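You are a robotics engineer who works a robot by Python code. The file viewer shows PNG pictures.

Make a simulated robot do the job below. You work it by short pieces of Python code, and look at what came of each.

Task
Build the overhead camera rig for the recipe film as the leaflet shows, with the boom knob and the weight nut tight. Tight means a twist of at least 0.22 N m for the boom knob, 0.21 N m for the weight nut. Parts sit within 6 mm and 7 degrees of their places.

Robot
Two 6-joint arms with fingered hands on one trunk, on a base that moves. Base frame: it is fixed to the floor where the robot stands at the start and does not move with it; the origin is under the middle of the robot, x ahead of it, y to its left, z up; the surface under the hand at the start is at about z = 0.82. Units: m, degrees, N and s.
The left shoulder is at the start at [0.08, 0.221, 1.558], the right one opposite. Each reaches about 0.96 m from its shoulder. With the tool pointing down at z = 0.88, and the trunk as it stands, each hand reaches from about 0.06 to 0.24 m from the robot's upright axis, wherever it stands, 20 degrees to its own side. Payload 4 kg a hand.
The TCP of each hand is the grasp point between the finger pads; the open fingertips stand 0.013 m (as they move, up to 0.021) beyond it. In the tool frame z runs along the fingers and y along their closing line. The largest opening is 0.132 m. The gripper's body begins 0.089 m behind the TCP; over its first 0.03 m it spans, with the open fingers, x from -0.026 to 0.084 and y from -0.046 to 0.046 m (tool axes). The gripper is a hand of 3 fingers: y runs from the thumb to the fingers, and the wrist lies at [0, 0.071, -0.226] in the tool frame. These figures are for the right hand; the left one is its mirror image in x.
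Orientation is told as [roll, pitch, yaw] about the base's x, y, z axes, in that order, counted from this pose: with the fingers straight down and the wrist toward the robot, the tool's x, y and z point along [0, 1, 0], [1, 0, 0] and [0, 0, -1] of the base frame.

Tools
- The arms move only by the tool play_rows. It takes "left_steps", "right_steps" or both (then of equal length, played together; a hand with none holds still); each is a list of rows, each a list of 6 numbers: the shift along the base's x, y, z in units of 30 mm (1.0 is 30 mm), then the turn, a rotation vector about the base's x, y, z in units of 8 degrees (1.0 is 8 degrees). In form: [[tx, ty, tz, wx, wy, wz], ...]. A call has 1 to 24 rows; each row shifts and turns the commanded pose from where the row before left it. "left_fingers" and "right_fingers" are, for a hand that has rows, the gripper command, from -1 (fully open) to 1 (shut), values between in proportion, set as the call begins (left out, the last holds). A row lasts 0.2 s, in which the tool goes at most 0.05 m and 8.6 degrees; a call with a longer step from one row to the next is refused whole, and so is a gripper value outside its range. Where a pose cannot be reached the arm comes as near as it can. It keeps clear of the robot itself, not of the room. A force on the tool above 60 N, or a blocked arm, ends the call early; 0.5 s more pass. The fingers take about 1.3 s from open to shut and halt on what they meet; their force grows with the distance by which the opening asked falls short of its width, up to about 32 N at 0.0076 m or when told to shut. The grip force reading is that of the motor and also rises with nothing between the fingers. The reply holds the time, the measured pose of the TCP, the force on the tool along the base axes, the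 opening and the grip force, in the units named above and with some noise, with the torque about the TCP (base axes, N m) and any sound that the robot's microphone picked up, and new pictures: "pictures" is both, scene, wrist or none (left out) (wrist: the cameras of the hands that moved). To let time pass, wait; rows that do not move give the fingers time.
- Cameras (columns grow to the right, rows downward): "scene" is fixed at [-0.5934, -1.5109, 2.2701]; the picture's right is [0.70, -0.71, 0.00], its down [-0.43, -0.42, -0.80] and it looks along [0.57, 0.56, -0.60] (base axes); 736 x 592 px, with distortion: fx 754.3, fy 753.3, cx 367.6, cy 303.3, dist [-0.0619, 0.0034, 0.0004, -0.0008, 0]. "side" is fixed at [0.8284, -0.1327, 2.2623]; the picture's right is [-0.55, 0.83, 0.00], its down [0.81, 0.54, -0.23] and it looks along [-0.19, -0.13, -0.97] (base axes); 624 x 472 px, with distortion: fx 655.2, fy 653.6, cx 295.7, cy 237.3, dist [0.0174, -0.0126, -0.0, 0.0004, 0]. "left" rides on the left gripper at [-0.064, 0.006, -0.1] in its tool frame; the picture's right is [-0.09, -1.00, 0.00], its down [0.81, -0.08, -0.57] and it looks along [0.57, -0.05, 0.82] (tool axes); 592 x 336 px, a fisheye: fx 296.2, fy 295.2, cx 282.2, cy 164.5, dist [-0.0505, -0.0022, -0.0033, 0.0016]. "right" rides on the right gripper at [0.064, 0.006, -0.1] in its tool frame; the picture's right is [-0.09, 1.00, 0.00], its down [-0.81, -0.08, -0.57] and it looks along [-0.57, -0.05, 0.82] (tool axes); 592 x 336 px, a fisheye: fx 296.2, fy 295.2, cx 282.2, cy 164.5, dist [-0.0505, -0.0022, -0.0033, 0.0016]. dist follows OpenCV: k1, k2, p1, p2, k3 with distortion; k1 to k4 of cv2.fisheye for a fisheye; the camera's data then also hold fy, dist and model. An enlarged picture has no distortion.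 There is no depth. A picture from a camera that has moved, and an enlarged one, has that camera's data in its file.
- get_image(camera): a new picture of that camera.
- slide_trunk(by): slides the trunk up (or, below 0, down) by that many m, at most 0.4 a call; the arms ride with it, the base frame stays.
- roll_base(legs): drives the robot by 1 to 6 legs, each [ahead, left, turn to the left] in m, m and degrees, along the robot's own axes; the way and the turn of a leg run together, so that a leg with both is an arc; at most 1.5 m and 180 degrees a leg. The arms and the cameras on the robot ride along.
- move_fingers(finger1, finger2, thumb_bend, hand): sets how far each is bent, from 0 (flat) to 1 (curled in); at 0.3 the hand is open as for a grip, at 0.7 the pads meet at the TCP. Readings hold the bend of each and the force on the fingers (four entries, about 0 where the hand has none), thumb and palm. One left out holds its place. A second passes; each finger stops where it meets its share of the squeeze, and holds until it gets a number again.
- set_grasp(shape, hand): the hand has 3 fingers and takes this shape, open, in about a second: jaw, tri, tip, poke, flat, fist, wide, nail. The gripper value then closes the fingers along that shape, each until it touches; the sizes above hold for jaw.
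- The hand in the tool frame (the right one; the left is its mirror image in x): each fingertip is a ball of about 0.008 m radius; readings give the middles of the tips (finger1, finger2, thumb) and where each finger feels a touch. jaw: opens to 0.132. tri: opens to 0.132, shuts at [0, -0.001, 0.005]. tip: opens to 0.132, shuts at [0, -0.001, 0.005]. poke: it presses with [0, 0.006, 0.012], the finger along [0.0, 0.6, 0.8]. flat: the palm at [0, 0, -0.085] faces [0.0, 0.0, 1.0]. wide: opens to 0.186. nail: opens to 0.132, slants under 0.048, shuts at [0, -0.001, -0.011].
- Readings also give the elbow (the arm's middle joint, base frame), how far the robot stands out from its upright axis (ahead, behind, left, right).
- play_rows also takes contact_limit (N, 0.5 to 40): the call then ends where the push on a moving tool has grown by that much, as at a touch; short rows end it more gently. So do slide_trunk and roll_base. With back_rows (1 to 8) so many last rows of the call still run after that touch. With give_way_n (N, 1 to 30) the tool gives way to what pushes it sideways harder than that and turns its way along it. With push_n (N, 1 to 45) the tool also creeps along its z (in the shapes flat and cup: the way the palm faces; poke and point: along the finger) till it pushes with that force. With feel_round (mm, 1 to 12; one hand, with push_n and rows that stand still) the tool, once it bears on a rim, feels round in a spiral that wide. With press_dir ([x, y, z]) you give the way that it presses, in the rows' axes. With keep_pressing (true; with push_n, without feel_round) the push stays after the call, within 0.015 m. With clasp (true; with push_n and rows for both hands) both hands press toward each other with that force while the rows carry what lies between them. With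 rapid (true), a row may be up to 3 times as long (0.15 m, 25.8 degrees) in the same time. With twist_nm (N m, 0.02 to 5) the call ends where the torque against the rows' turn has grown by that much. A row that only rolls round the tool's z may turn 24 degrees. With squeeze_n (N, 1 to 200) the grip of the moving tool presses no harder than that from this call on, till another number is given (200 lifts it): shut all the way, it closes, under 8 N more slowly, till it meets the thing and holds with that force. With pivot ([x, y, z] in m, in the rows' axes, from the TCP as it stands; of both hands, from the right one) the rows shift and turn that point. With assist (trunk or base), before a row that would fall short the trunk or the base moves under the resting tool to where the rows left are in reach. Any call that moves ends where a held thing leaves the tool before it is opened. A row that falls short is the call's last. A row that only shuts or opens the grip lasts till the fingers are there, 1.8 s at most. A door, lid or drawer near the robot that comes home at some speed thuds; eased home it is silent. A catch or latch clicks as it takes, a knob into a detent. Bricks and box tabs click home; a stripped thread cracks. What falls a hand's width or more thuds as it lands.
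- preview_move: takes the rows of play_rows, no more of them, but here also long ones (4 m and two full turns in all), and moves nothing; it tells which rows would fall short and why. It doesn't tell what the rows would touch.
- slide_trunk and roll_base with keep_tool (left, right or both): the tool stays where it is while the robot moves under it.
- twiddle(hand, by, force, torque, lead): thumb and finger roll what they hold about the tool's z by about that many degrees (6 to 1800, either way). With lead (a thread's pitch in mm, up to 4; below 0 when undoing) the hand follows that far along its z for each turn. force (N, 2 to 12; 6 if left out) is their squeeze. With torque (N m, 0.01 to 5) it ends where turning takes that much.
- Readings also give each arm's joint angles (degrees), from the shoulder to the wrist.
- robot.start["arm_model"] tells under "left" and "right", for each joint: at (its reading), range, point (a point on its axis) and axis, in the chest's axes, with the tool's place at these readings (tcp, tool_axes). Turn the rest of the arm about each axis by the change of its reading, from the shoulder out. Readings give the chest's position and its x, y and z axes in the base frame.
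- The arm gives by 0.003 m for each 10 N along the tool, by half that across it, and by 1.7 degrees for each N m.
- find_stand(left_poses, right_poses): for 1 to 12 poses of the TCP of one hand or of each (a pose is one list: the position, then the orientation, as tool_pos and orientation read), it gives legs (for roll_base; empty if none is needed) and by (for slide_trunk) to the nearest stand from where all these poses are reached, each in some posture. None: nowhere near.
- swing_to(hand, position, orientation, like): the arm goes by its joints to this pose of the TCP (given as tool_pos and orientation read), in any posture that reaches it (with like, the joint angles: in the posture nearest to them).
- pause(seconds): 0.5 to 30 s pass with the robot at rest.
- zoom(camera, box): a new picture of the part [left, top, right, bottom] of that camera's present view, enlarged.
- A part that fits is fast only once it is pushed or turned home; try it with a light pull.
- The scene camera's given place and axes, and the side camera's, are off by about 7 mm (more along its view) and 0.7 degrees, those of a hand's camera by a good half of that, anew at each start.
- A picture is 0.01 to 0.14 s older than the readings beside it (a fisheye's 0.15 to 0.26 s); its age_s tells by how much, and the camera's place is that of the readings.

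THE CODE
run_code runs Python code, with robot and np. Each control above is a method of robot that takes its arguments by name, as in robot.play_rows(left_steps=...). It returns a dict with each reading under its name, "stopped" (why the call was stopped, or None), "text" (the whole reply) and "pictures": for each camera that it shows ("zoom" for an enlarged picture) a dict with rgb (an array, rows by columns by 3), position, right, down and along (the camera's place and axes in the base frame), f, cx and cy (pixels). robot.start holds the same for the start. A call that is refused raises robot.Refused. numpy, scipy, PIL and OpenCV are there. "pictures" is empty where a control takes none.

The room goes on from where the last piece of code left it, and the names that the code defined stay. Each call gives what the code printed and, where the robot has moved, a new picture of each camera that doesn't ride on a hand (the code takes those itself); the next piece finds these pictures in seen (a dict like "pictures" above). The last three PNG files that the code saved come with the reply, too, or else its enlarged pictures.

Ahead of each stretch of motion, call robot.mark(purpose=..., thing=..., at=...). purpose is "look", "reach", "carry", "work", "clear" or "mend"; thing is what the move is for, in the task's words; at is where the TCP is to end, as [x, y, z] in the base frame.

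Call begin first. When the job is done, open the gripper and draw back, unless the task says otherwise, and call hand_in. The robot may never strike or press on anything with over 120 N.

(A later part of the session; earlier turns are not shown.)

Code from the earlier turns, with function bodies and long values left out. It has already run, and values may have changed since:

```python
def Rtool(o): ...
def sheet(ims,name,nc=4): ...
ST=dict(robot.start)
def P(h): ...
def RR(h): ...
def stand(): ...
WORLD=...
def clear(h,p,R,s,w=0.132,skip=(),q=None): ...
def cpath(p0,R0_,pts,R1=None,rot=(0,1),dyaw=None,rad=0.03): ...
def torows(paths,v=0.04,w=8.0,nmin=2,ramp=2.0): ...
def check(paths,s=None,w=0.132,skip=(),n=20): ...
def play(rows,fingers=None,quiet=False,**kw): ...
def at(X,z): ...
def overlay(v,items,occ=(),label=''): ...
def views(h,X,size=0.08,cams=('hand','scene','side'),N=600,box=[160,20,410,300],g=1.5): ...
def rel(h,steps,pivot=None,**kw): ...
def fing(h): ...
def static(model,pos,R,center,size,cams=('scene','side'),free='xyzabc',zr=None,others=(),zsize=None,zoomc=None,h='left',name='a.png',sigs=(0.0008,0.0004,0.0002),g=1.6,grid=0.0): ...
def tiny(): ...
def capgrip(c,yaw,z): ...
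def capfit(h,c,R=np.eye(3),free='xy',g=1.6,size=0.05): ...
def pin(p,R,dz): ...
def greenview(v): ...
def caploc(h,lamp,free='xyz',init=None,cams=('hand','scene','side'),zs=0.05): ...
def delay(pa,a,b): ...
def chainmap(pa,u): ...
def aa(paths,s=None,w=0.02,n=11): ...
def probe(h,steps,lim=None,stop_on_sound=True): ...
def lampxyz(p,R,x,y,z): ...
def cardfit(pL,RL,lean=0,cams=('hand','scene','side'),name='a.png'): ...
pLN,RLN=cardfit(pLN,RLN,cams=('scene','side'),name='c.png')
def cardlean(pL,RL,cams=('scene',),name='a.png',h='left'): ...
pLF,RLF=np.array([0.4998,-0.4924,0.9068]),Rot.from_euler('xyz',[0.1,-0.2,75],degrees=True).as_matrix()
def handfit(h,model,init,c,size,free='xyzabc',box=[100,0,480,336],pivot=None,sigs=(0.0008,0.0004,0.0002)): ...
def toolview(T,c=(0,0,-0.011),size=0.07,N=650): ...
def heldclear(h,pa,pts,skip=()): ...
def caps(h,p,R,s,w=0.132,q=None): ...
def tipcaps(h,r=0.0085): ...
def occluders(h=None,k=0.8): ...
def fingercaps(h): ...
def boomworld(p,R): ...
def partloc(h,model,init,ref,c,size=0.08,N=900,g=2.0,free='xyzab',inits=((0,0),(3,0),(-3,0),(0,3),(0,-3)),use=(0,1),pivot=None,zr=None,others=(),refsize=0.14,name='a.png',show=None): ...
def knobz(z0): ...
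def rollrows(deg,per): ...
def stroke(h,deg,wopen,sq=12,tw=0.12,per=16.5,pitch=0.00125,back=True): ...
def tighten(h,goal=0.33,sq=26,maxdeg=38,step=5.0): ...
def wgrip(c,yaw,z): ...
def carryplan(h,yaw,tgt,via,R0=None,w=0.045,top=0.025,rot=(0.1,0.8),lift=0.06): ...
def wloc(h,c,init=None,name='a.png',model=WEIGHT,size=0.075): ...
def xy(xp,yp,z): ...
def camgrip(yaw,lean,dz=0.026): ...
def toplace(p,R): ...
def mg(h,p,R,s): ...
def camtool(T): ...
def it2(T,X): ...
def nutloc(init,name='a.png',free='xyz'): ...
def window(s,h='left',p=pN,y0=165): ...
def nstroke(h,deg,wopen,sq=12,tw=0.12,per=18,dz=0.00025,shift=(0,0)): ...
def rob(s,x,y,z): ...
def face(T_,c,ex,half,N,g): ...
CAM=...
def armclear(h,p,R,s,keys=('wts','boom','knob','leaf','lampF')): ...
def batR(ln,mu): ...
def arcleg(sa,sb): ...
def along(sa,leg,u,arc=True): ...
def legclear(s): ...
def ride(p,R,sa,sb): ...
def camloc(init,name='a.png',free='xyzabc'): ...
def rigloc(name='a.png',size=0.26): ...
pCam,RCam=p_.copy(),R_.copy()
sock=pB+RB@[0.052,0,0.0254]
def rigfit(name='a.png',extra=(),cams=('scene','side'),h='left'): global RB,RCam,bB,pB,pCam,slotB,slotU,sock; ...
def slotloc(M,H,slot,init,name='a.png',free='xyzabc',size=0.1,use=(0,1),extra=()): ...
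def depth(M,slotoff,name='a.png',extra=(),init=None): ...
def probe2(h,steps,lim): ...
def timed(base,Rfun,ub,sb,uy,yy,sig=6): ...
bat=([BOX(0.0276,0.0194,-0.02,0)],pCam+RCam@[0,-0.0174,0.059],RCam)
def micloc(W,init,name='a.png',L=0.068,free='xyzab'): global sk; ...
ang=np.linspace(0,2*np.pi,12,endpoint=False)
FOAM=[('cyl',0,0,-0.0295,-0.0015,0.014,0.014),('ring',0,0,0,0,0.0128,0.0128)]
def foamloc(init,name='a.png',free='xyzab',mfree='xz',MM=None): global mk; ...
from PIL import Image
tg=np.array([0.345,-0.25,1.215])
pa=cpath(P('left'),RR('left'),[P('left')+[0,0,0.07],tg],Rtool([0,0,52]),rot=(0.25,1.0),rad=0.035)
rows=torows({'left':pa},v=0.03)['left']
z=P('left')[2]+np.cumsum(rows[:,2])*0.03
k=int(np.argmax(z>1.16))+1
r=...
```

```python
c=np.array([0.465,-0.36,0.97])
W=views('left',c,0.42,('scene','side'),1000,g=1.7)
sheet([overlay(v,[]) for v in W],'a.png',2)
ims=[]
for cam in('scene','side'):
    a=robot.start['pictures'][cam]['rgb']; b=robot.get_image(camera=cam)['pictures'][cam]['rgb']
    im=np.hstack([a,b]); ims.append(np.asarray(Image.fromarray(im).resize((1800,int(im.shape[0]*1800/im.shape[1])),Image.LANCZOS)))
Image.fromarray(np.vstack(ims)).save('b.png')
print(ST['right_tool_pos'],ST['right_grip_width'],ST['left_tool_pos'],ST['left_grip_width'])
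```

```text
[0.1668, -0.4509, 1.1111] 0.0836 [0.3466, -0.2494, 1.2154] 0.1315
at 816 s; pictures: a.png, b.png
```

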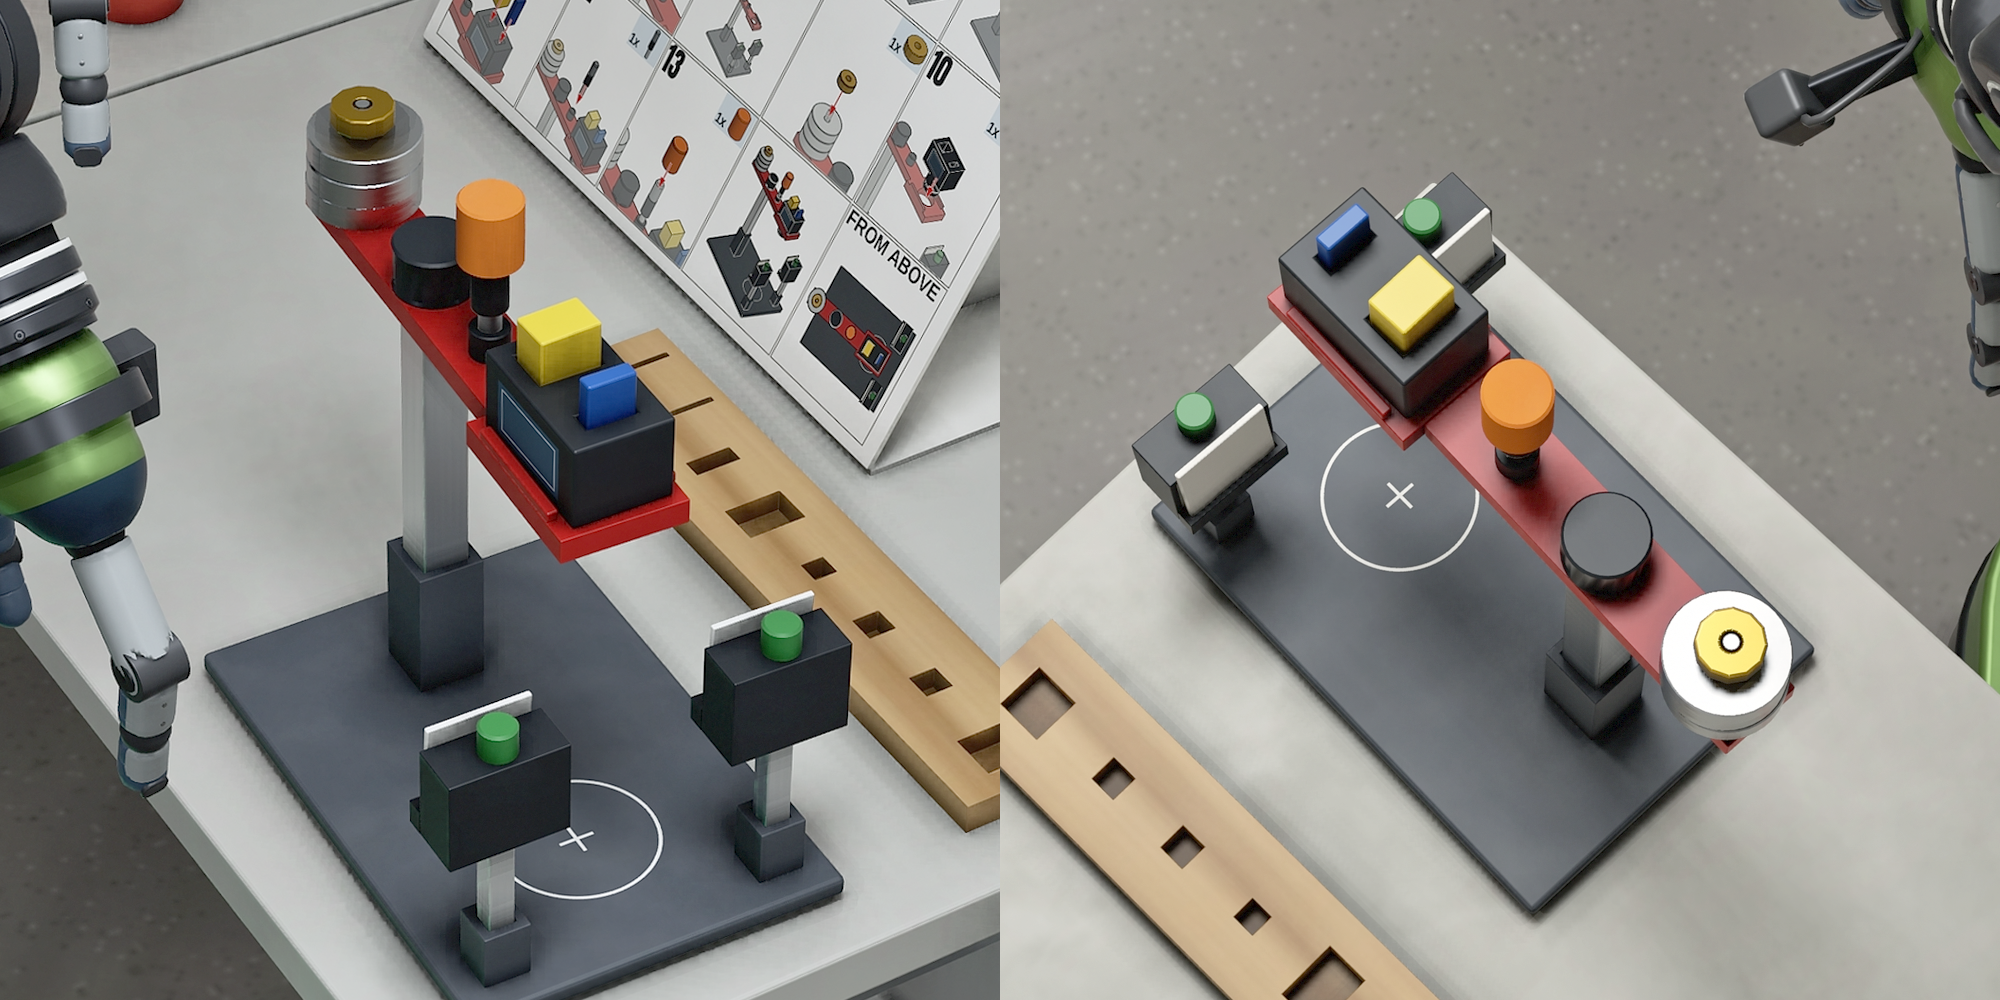

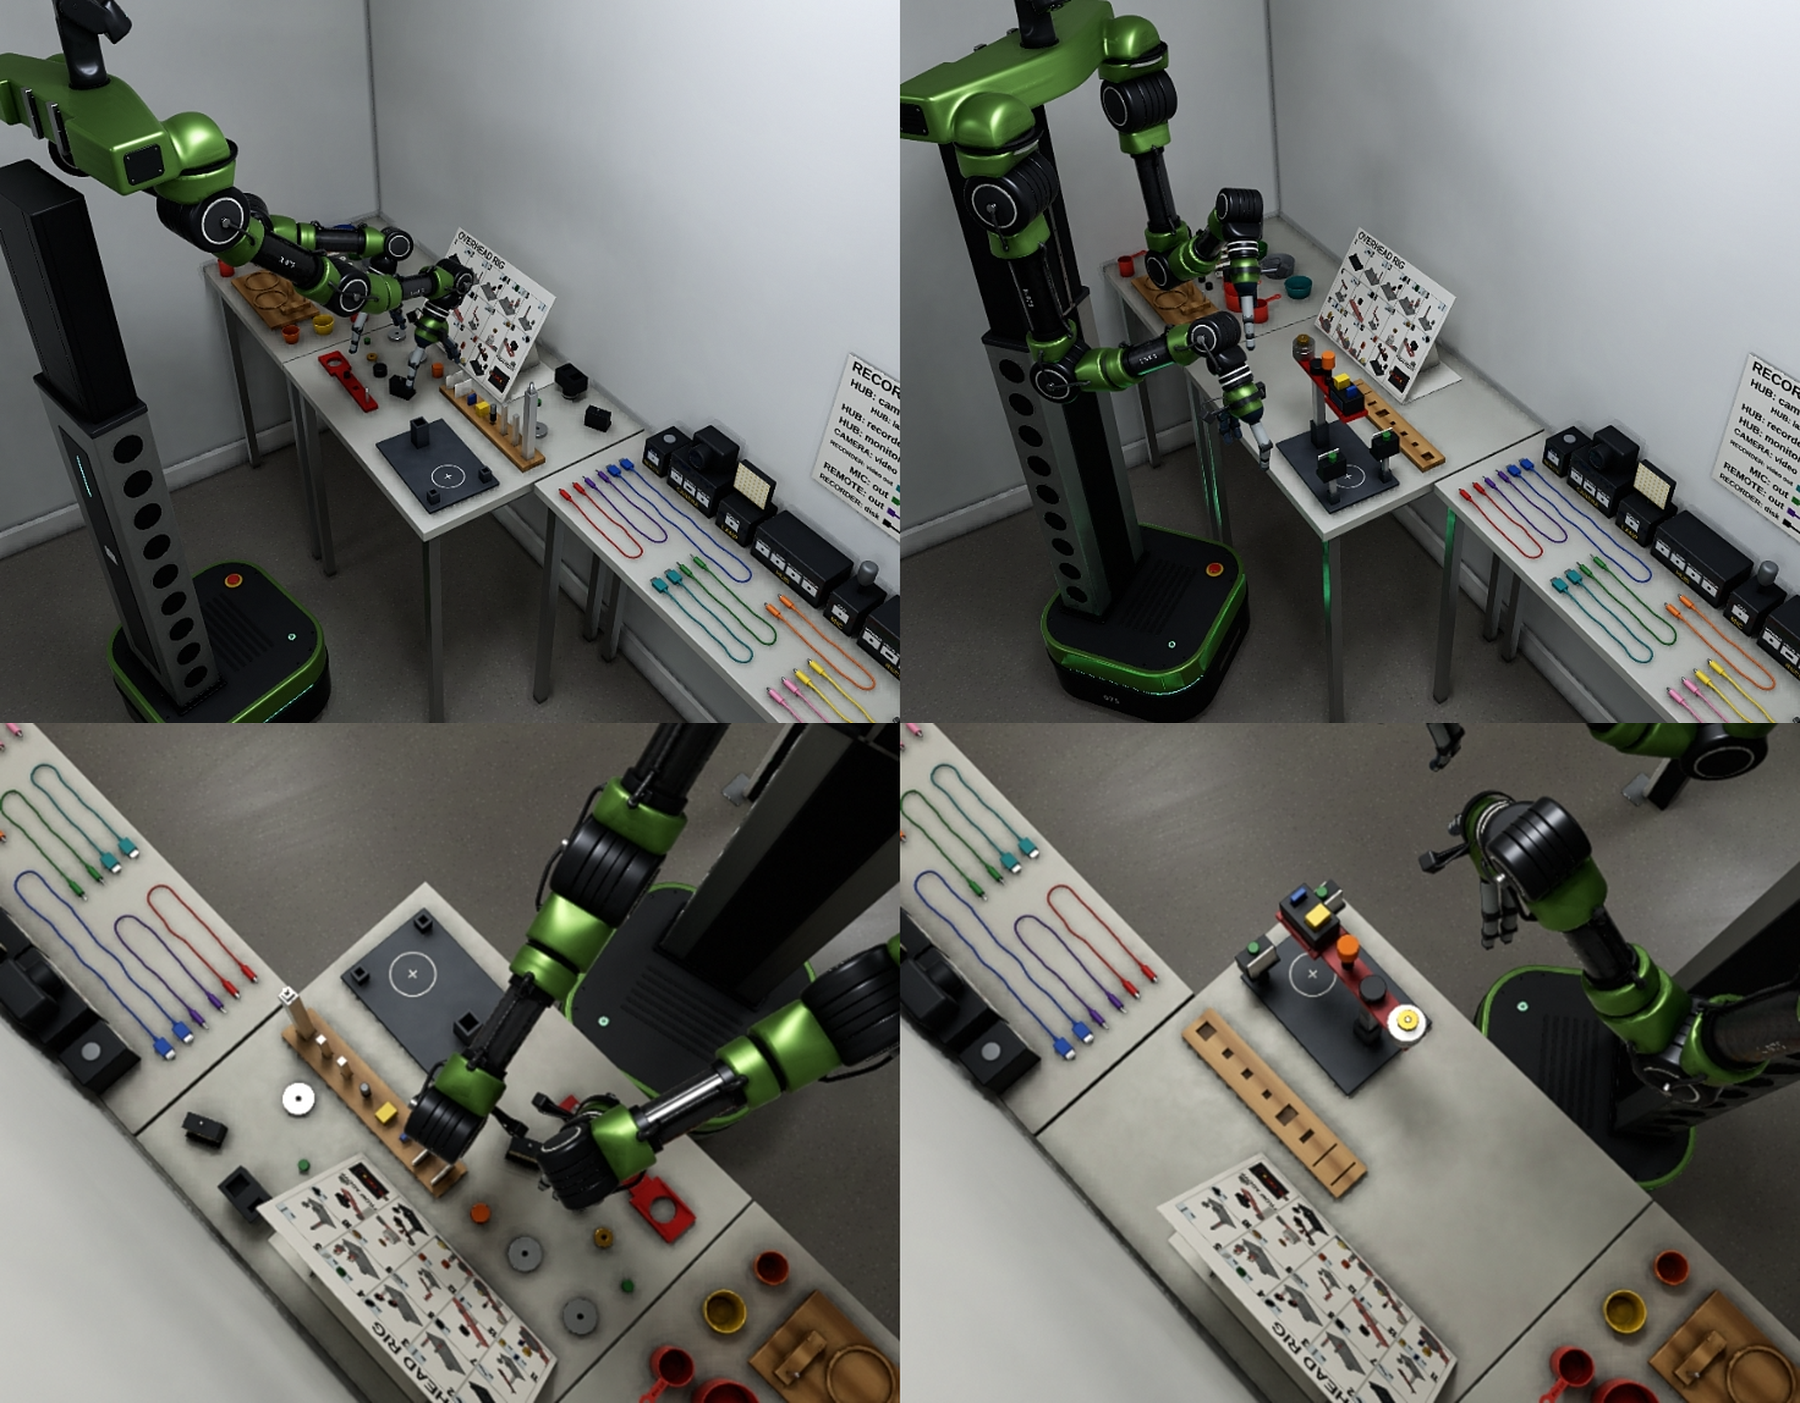

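Request:
hand_in()

```text
Handed in.
```

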